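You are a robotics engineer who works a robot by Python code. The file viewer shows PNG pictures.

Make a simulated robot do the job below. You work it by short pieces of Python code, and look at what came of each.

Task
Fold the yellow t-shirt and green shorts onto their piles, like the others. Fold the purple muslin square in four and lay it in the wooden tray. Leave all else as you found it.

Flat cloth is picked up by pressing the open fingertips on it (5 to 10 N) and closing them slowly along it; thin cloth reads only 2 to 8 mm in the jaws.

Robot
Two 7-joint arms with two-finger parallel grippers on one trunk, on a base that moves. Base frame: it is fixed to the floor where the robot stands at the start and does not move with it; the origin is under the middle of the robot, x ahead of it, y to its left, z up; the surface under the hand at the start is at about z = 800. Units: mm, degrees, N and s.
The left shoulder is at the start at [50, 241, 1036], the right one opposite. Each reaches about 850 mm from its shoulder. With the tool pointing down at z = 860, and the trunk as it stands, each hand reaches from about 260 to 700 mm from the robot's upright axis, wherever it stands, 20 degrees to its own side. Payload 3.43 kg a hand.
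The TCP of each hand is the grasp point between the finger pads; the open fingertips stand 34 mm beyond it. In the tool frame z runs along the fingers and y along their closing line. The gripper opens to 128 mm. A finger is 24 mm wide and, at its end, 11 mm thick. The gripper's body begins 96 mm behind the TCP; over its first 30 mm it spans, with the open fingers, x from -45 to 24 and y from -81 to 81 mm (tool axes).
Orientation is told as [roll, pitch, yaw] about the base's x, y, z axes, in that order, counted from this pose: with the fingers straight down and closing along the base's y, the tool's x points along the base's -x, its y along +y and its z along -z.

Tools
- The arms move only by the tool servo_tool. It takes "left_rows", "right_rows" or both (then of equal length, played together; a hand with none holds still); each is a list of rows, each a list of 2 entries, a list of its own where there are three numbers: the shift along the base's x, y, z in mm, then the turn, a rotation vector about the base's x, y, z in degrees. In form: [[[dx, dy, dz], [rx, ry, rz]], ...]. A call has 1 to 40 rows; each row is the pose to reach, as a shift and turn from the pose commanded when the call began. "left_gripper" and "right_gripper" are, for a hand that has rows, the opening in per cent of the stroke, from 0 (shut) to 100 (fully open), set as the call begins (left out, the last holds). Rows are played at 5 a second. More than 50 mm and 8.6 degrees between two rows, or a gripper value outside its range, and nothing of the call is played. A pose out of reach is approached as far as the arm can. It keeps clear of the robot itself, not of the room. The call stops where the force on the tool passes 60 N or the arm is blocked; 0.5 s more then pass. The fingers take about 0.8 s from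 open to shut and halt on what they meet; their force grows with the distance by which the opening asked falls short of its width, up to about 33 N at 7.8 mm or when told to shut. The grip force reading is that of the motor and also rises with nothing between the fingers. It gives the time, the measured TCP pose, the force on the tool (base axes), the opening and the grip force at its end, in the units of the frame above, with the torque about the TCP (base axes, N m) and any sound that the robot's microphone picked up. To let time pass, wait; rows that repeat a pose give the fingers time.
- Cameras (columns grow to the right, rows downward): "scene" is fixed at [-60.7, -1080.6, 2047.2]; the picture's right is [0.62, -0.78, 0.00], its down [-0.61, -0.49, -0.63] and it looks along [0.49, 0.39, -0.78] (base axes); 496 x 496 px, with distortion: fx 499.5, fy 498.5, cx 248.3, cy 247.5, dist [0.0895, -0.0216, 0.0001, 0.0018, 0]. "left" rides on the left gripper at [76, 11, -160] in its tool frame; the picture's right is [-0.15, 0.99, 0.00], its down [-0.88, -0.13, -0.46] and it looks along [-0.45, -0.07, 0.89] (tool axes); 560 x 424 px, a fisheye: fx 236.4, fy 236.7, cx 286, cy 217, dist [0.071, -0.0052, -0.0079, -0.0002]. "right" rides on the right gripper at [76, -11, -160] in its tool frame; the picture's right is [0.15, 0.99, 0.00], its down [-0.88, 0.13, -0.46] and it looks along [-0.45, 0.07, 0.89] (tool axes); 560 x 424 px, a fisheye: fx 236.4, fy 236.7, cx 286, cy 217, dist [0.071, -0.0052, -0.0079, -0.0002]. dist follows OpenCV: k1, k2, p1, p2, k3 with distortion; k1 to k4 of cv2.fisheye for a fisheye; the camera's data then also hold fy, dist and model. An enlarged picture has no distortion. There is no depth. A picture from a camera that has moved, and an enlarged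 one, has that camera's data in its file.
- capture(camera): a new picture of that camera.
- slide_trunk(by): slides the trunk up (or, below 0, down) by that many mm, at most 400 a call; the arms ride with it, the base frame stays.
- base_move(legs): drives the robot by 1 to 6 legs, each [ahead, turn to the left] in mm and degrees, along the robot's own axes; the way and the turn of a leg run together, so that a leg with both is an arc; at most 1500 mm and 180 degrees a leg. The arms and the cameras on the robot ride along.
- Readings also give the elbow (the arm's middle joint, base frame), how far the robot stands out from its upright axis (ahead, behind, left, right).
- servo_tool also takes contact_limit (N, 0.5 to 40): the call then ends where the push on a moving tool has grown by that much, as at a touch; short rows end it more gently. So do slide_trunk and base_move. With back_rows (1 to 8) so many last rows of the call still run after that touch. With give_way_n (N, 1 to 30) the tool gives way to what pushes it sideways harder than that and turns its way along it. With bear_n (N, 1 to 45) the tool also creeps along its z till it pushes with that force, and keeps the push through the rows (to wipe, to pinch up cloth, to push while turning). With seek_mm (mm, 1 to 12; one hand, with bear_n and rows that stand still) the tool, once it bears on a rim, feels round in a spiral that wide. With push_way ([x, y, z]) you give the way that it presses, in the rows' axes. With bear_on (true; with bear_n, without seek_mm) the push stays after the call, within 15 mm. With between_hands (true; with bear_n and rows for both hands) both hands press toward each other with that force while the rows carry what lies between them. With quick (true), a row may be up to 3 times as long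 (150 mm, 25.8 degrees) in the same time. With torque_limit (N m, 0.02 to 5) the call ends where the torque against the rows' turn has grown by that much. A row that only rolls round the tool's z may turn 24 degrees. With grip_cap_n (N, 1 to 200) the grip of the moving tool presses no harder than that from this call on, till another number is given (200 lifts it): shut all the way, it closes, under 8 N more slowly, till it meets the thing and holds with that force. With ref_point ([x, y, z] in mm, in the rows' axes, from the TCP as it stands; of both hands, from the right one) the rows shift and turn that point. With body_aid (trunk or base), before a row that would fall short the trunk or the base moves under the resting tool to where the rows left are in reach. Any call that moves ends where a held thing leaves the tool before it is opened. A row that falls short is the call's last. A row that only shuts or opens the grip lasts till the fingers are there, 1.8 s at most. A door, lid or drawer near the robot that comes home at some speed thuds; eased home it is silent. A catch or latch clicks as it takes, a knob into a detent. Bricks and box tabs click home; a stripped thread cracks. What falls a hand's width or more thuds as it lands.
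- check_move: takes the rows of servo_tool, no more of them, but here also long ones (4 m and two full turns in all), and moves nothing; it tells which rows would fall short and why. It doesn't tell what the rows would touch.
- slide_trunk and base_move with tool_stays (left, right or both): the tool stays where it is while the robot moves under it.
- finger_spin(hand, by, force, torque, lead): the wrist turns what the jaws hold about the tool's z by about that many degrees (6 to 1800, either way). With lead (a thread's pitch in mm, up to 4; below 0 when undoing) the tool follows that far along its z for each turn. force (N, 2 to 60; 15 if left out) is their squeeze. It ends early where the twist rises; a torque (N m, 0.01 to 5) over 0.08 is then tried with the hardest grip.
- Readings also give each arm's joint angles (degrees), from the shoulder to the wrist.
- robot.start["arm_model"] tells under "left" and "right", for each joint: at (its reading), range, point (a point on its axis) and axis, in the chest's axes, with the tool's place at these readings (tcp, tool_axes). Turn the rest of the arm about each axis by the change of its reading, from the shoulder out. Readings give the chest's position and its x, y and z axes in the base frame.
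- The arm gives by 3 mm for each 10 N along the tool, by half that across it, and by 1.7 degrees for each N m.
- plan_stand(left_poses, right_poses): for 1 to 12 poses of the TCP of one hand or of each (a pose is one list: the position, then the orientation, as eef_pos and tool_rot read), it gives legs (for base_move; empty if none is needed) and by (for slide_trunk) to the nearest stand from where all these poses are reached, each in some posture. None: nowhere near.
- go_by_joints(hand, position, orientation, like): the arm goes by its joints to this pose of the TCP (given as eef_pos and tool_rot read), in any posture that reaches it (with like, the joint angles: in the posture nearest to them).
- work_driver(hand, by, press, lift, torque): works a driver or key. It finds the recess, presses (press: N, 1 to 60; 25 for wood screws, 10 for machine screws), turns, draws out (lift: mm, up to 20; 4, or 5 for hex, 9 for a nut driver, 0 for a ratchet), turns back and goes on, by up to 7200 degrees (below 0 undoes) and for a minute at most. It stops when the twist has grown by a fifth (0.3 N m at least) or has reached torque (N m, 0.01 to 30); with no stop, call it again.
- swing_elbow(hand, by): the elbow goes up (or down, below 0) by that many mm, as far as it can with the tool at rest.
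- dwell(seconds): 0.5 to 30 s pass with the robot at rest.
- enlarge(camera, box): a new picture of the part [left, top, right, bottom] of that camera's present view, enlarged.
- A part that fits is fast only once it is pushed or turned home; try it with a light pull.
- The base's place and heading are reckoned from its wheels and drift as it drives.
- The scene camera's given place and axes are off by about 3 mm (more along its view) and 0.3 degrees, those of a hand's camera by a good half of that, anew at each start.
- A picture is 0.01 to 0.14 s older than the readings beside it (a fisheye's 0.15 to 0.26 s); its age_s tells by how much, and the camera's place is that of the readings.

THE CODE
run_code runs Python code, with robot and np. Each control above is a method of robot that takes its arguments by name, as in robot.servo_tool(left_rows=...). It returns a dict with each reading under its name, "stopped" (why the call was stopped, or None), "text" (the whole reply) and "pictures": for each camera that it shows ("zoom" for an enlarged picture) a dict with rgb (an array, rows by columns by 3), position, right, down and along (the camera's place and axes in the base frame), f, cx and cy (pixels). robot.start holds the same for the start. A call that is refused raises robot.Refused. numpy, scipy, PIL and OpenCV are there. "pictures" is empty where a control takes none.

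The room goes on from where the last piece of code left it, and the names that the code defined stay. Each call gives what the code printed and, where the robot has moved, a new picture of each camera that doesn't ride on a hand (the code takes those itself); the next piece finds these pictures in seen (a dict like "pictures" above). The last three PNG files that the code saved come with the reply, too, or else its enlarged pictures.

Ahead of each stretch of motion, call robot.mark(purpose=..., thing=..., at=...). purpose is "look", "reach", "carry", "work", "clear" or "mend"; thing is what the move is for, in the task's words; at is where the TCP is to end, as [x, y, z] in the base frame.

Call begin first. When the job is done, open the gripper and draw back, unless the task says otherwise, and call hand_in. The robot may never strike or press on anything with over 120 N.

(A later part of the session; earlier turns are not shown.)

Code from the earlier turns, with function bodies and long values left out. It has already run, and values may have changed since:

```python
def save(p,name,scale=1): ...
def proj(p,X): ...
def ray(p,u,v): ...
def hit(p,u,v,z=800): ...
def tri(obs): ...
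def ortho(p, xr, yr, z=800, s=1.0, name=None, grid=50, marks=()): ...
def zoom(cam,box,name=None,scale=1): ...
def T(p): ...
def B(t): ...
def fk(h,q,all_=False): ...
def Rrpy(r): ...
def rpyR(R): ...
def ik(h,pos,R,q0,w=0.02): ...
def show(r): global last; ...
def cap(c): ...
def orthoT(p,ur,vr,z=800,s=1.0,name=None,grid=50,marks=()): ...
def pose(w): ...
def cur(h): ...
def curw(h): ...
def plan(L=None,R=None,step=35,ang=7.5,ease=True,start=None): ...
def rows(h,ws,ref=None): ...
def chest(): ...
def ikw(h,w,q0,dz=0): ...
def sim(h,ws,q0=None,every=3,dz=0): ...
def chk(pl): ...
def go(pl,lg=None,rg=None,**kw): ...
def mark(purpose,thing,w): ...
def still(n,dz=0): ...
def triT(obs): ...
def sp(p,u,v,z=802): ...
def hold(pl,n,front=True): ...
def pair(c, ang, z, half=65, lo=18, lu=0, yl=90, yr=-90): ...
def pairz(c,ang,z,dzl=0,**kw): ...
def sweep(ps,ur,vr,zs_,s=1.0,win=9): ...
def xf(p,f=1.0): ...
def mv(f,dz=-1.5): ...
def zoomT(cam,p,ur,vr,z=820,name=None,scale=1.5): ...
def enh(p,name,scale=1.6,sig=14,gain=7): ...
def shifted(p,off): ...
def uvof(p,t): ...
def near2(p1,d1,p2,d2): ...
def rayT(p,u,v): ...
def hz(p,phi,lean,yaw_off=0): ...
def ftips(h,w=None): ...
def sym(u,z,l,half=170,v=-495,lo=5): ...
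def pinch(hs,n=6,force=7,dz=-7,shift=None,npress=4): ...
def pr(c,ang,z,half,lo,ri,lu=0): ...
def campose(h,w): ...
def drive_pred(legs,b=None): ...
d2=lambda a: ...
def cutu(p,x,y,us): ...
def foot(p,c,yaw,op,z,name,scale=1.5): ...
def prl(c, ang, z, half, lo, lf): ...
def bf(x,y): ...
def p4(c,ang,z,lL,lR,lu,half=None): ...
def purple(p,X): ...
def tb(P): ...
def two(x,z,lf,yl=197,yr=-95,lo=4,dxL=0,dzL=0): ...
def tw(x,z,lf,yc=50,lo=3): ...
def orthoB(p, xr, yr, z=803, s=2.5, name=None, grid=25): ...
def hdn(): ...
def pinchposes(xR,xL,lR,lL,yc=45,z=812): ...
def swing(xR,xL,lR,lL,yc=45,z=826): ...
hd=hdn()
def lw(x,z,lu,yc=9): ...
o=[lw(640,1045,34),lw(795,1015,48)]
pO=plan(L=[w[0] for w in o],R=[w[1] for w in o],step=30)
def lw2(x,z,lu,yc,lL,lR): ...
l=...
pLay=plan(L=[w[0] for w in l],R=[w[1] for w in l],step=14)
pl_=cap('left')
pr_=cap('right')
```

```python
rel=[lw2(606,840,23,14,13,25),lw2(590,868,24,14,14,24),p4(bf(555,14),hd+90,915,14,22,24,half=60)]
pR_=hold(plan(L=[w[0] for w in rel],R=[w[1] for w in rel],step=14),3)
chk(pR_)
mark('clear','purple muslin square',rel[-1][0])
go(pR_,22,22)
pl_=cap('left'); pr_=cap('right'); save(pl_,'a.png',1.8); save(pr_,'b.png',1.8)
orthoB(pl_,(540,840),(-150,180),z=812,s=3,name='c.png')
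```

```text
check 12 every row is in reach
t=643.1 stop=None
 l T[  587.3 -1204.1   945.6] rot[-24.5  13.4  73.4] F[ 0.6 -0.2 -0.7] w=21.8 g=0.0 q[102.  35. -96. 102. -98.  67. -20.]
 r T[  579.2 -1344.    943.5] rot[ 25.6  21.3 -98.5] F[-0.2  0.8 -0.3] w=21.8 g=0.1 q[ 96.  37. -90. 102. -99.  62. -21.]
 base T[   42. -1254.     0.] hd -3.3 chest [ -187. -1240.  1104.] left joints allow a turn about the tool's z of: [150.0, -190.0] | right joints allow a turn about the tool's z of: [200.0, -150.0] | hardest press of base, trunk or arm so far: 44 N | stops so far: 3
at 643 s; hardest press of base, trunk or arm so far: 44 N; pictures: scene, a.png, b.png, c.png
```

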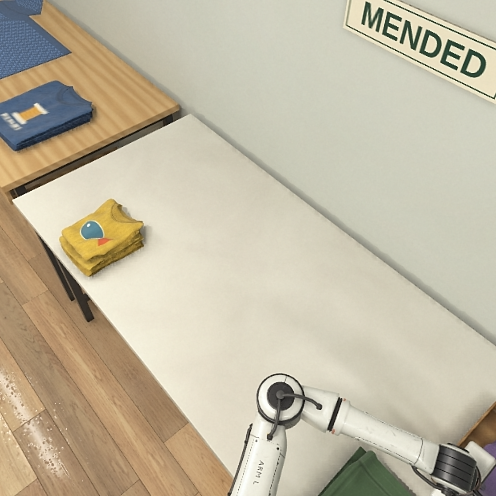

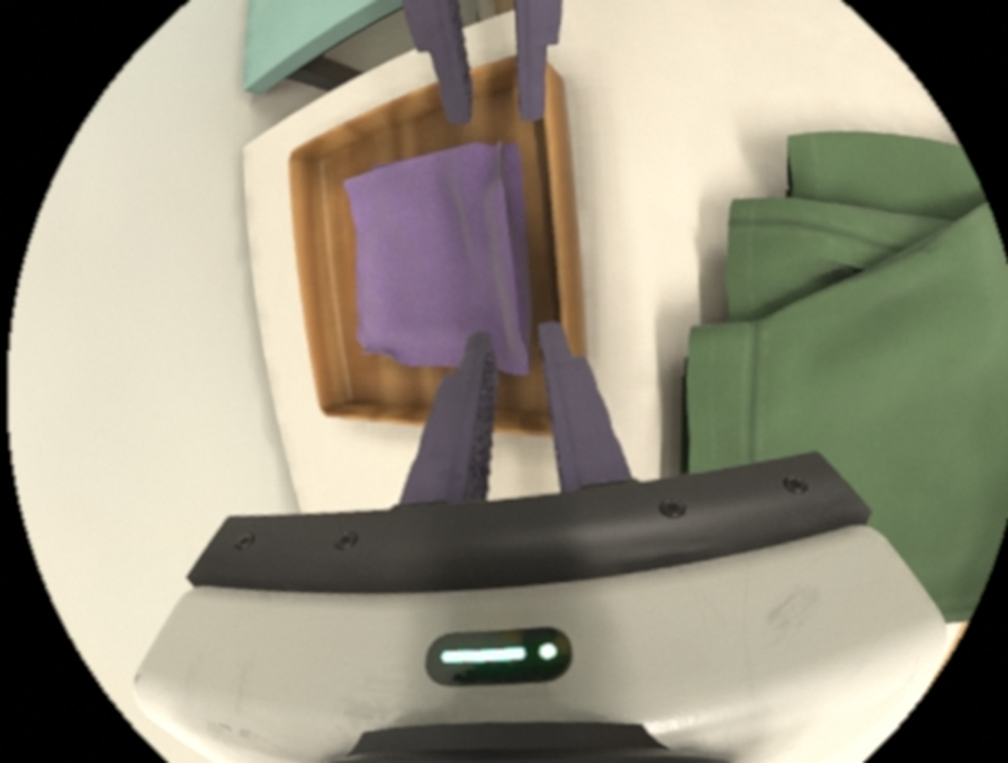

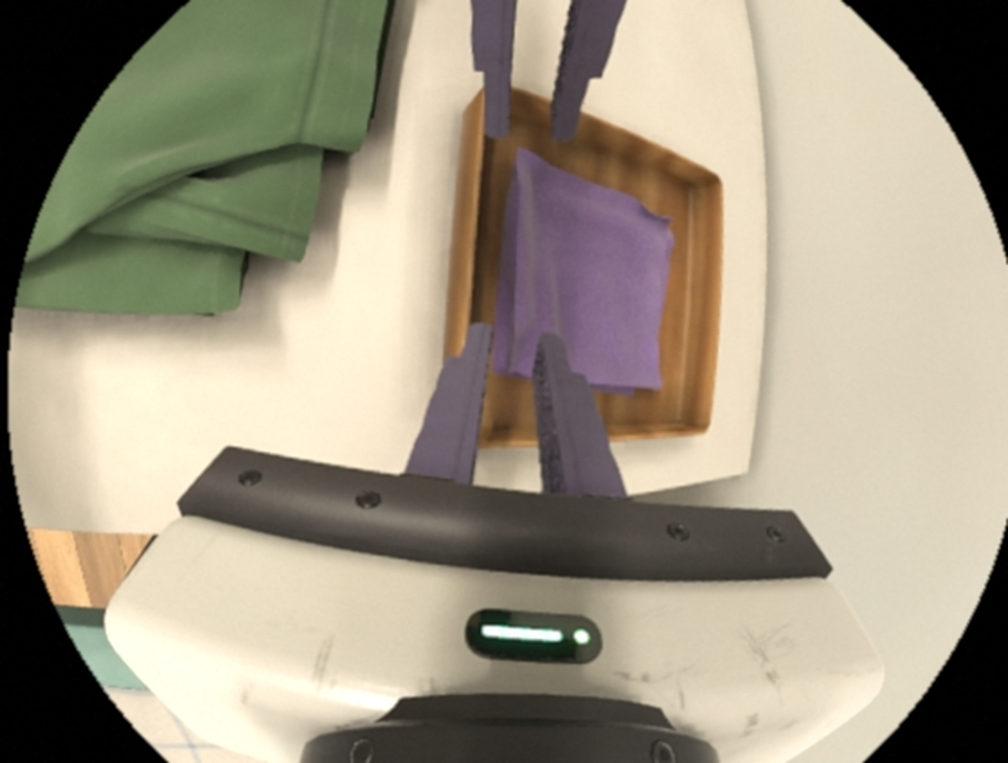

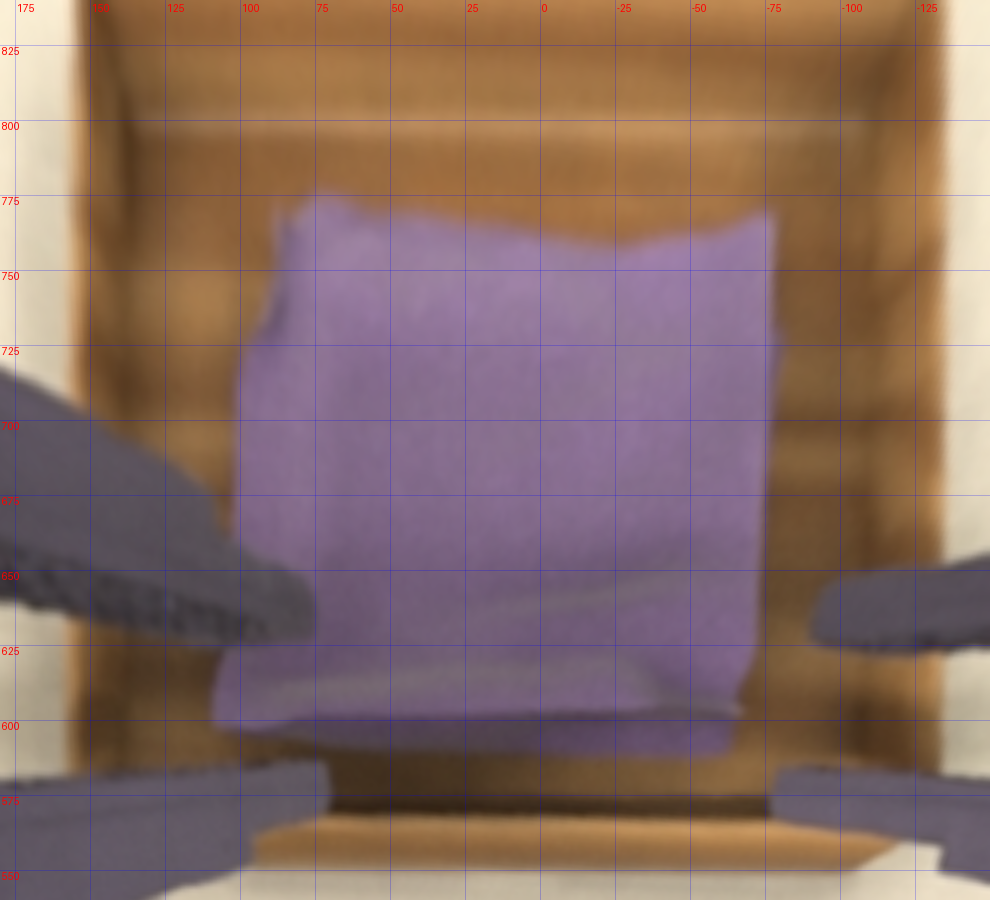

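```python
zl=zoom('left',[170,60,330,220],'a.png',1.8)
zr=zoom('right',[245,70,405,230],'b.png',1.8)
zs=zoom('scene',[40,180,170,310],'c.png',1.6)
```

```text
at 643 s; hardest press of base, trunk or arm so far: 44 N; pictures: a.png, b.png, c.png
```

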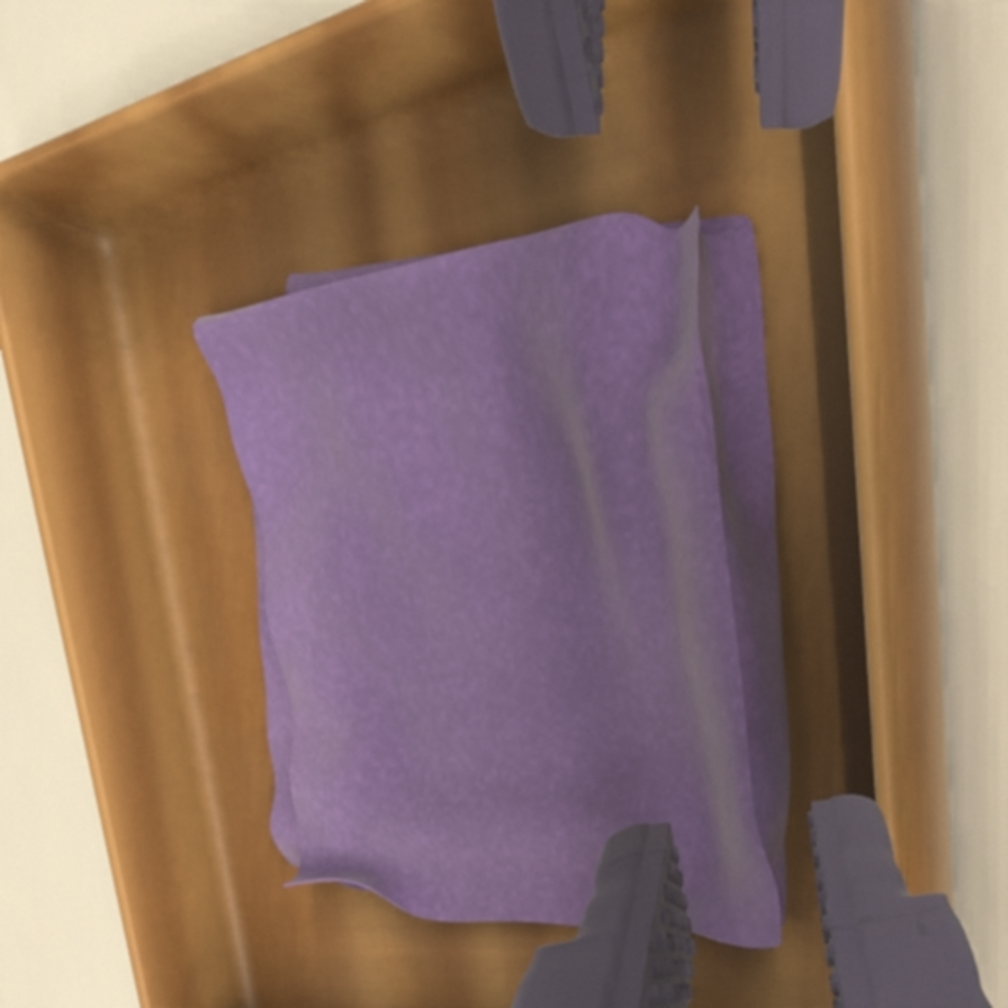

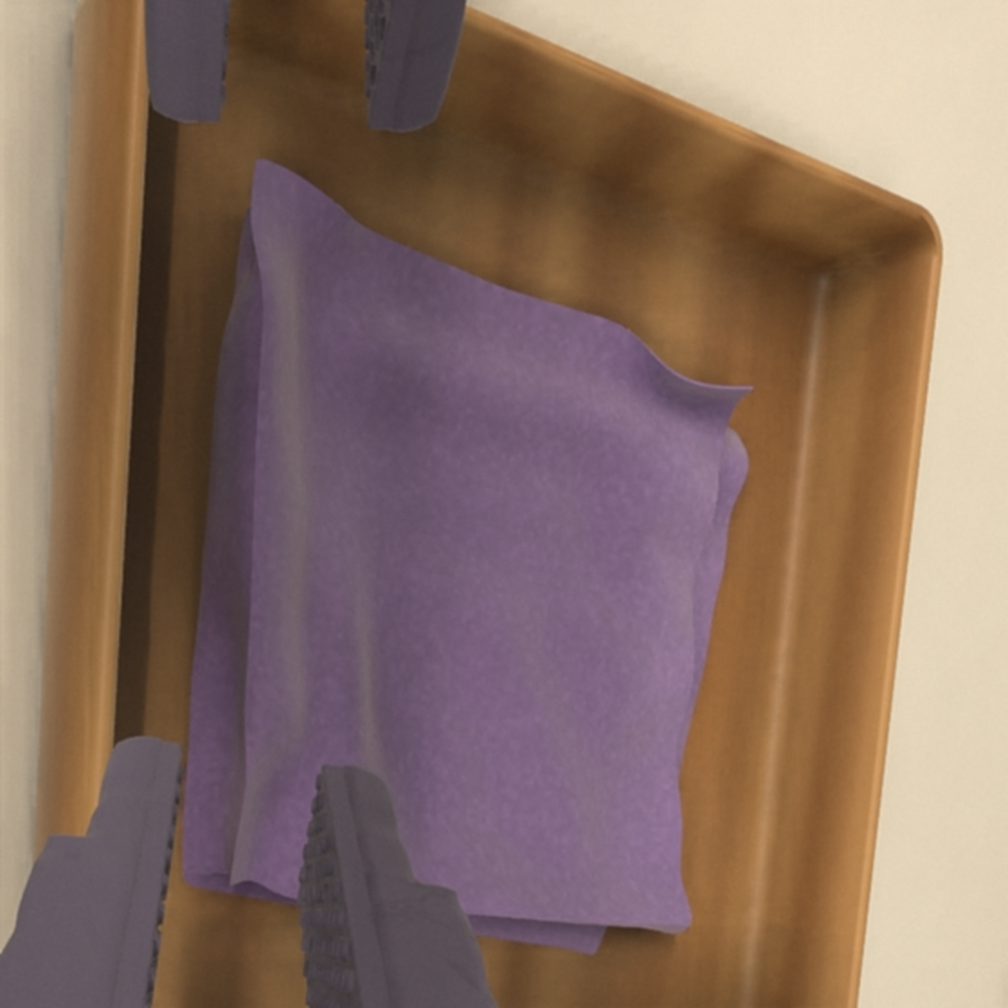

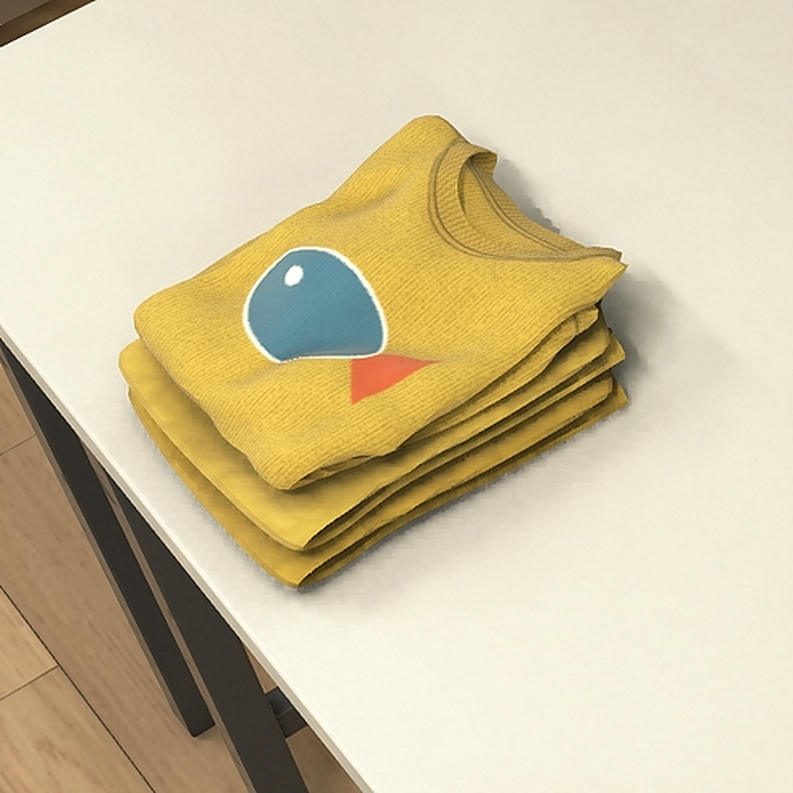

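```python
s=1.8
pts={'topR':((195,322),(692,928)),'botR':((288,276),(597,952)),'topL':((285,885),(753,387)),'innerL':((272,828),(747,460)),'lipR':((697,207),(230,884)),'nearR':((750,218),(188,885)),'nearL':((780,946),(259,159))}
for k,(a,b) in pts.items():
    P,e=triT([(zl,a[0]/s,a[1]/s),(zr,b[0]/s,b[1]/s)]); print(k,tb(P),e)
for k,(a,b) in {'floorFarR':((107,243),(748,1000)),'floorFarL':((248,1000),(823,278))}.items():
    print(k,tb(T(hit(zl,a[0]/s,a[1]/s,808))),tb(T(hit(zr,b[0]/s,b[1]/s,808))))
print(tb(T(zl['position'])),tb(T(zr['position'])))
```

```text
topR [757. -72. 823.] [1.5 1.5]
botR [732. -82. 810.] [1.2 1.2]
topL [758.  87. 826.] [0.8 0.8]
innerL [769.  71. 817.] [0.7 0.7]
lipR [598. -63. 822.] [1.5 1.5]
nearR [594. -65. 804.] [2.3 2.3]
nearL [594. 108. 822.] [1.7 1.7]
floorFarR [ 801. -106.  808.] [804. -98. 808.]
floorFarL [804. 130. 808.] [805. 136. 808.]
[ 463.   45. 1099.] [ 462.  -45. 1100.]
at 643 s; hardest press of base, trunk or arm so far: 44 N; pictures: none, as the robot has not moved
```

```python
e=p4(bf(440,5),hd+90,1030,8,8,16,half=135)
pE=plan(L=[e[0]],R=[e[1]],step=30); chk(pE)
mark('clear','purple muslin square',e[0])
go(pE,100,100)
pl_=cap('left'); pr_=cap('right'); save(pl_,'a.png',1.8); save(pr_,'b.png',1.8)
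orthoB(pr_,(150,850),(-200,420),z=840,s=1.3,name='c.png',grid=50)
```

```text
check 7 every row is in reach
t=644.9 stop=None
 l T[  479.8 -1134.5  1062.1] rot[-16.   8.  75.] F[1.2 1.2 0. ] w=99.8 g=0.0 q[116.  45. -86. 112. -76.  90. -21.]
 r T[  463.8 -1413.8  1062.9] rot[  16.     7.9 -102.6] F[-0.7  2.  -0.8] w=99.8 g=0.0 q[115.  43. -84. 112. -77.  91. -19.]
 base T[   42. -1254.     0.] hd -3.3 chest [ -187. -1241.  1104.] left joints allow a turn about the tool's z of: [150.0, -210.0] | right joints allow a turn about the tool's z of: [190.0, -150.0] | hardest press of base, trunk or arm so far: 44 N | stops so far: 3
at 645 s; hardest press of base, trunk or arm so far: 44 N; pictures: scene, a.png, b.png, c.png
```

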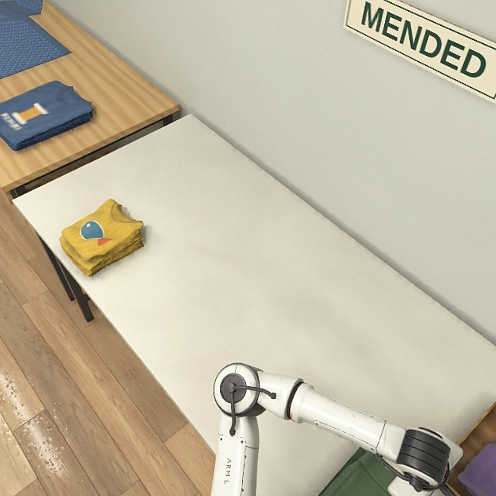

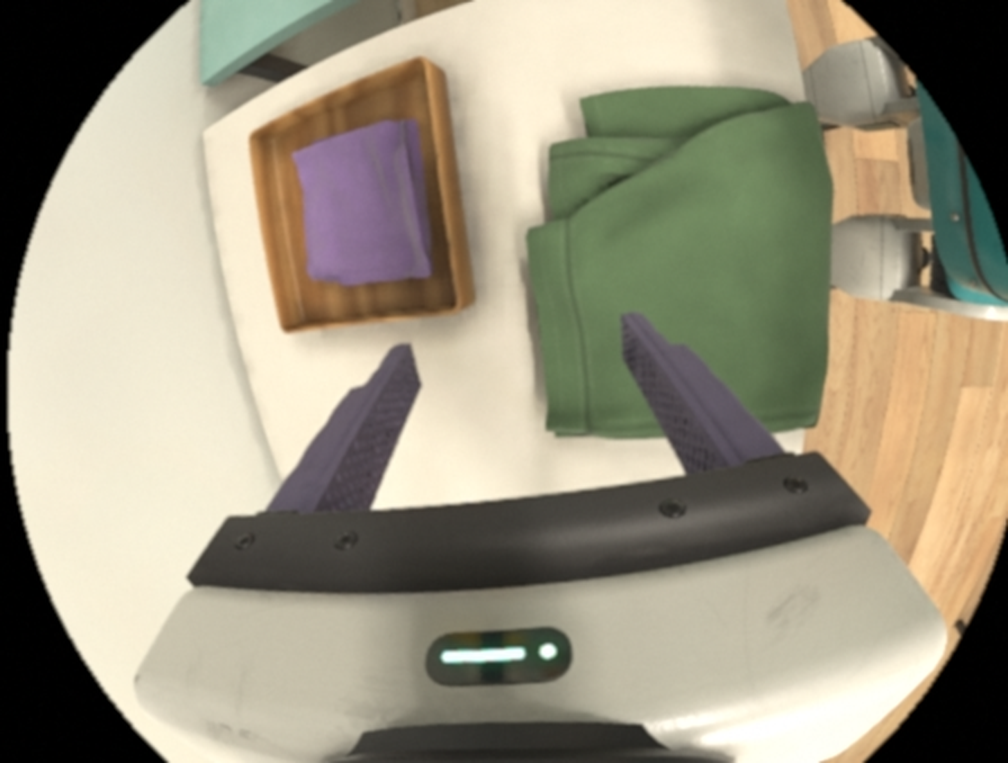

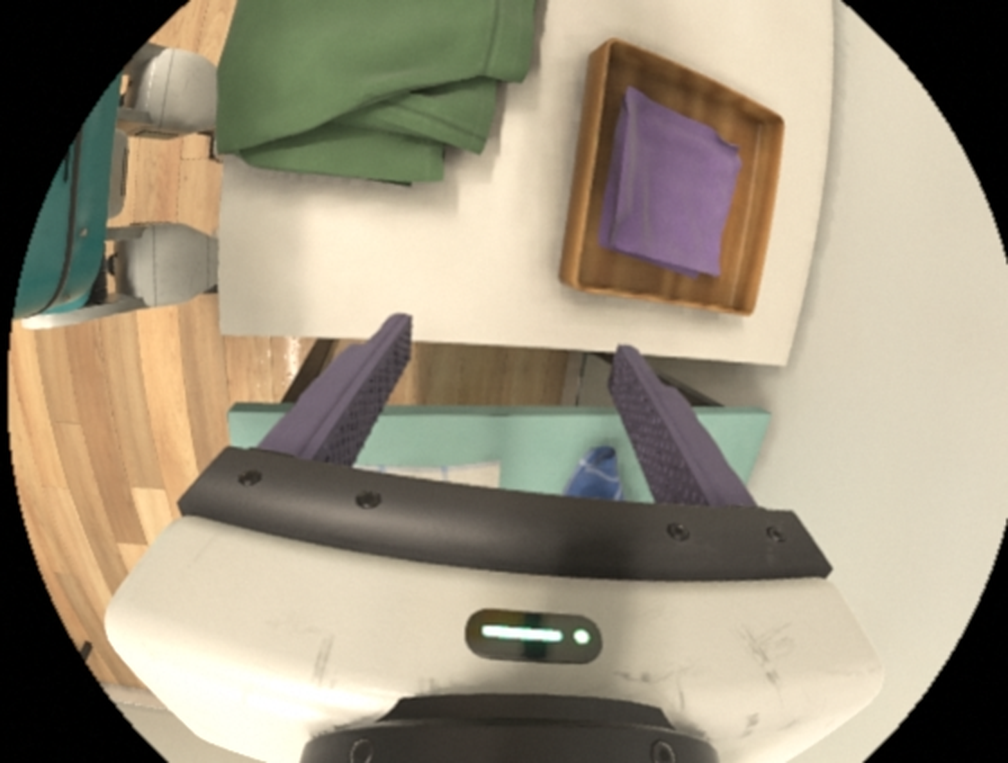

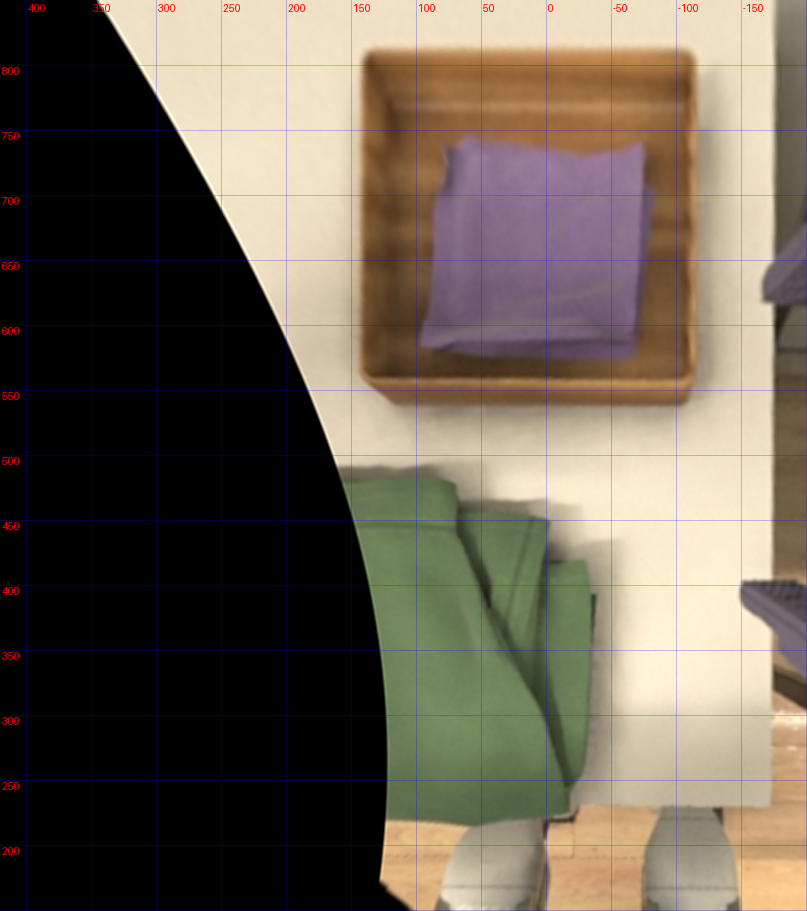

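Request:
hand_in()

```text
Handed in.
```

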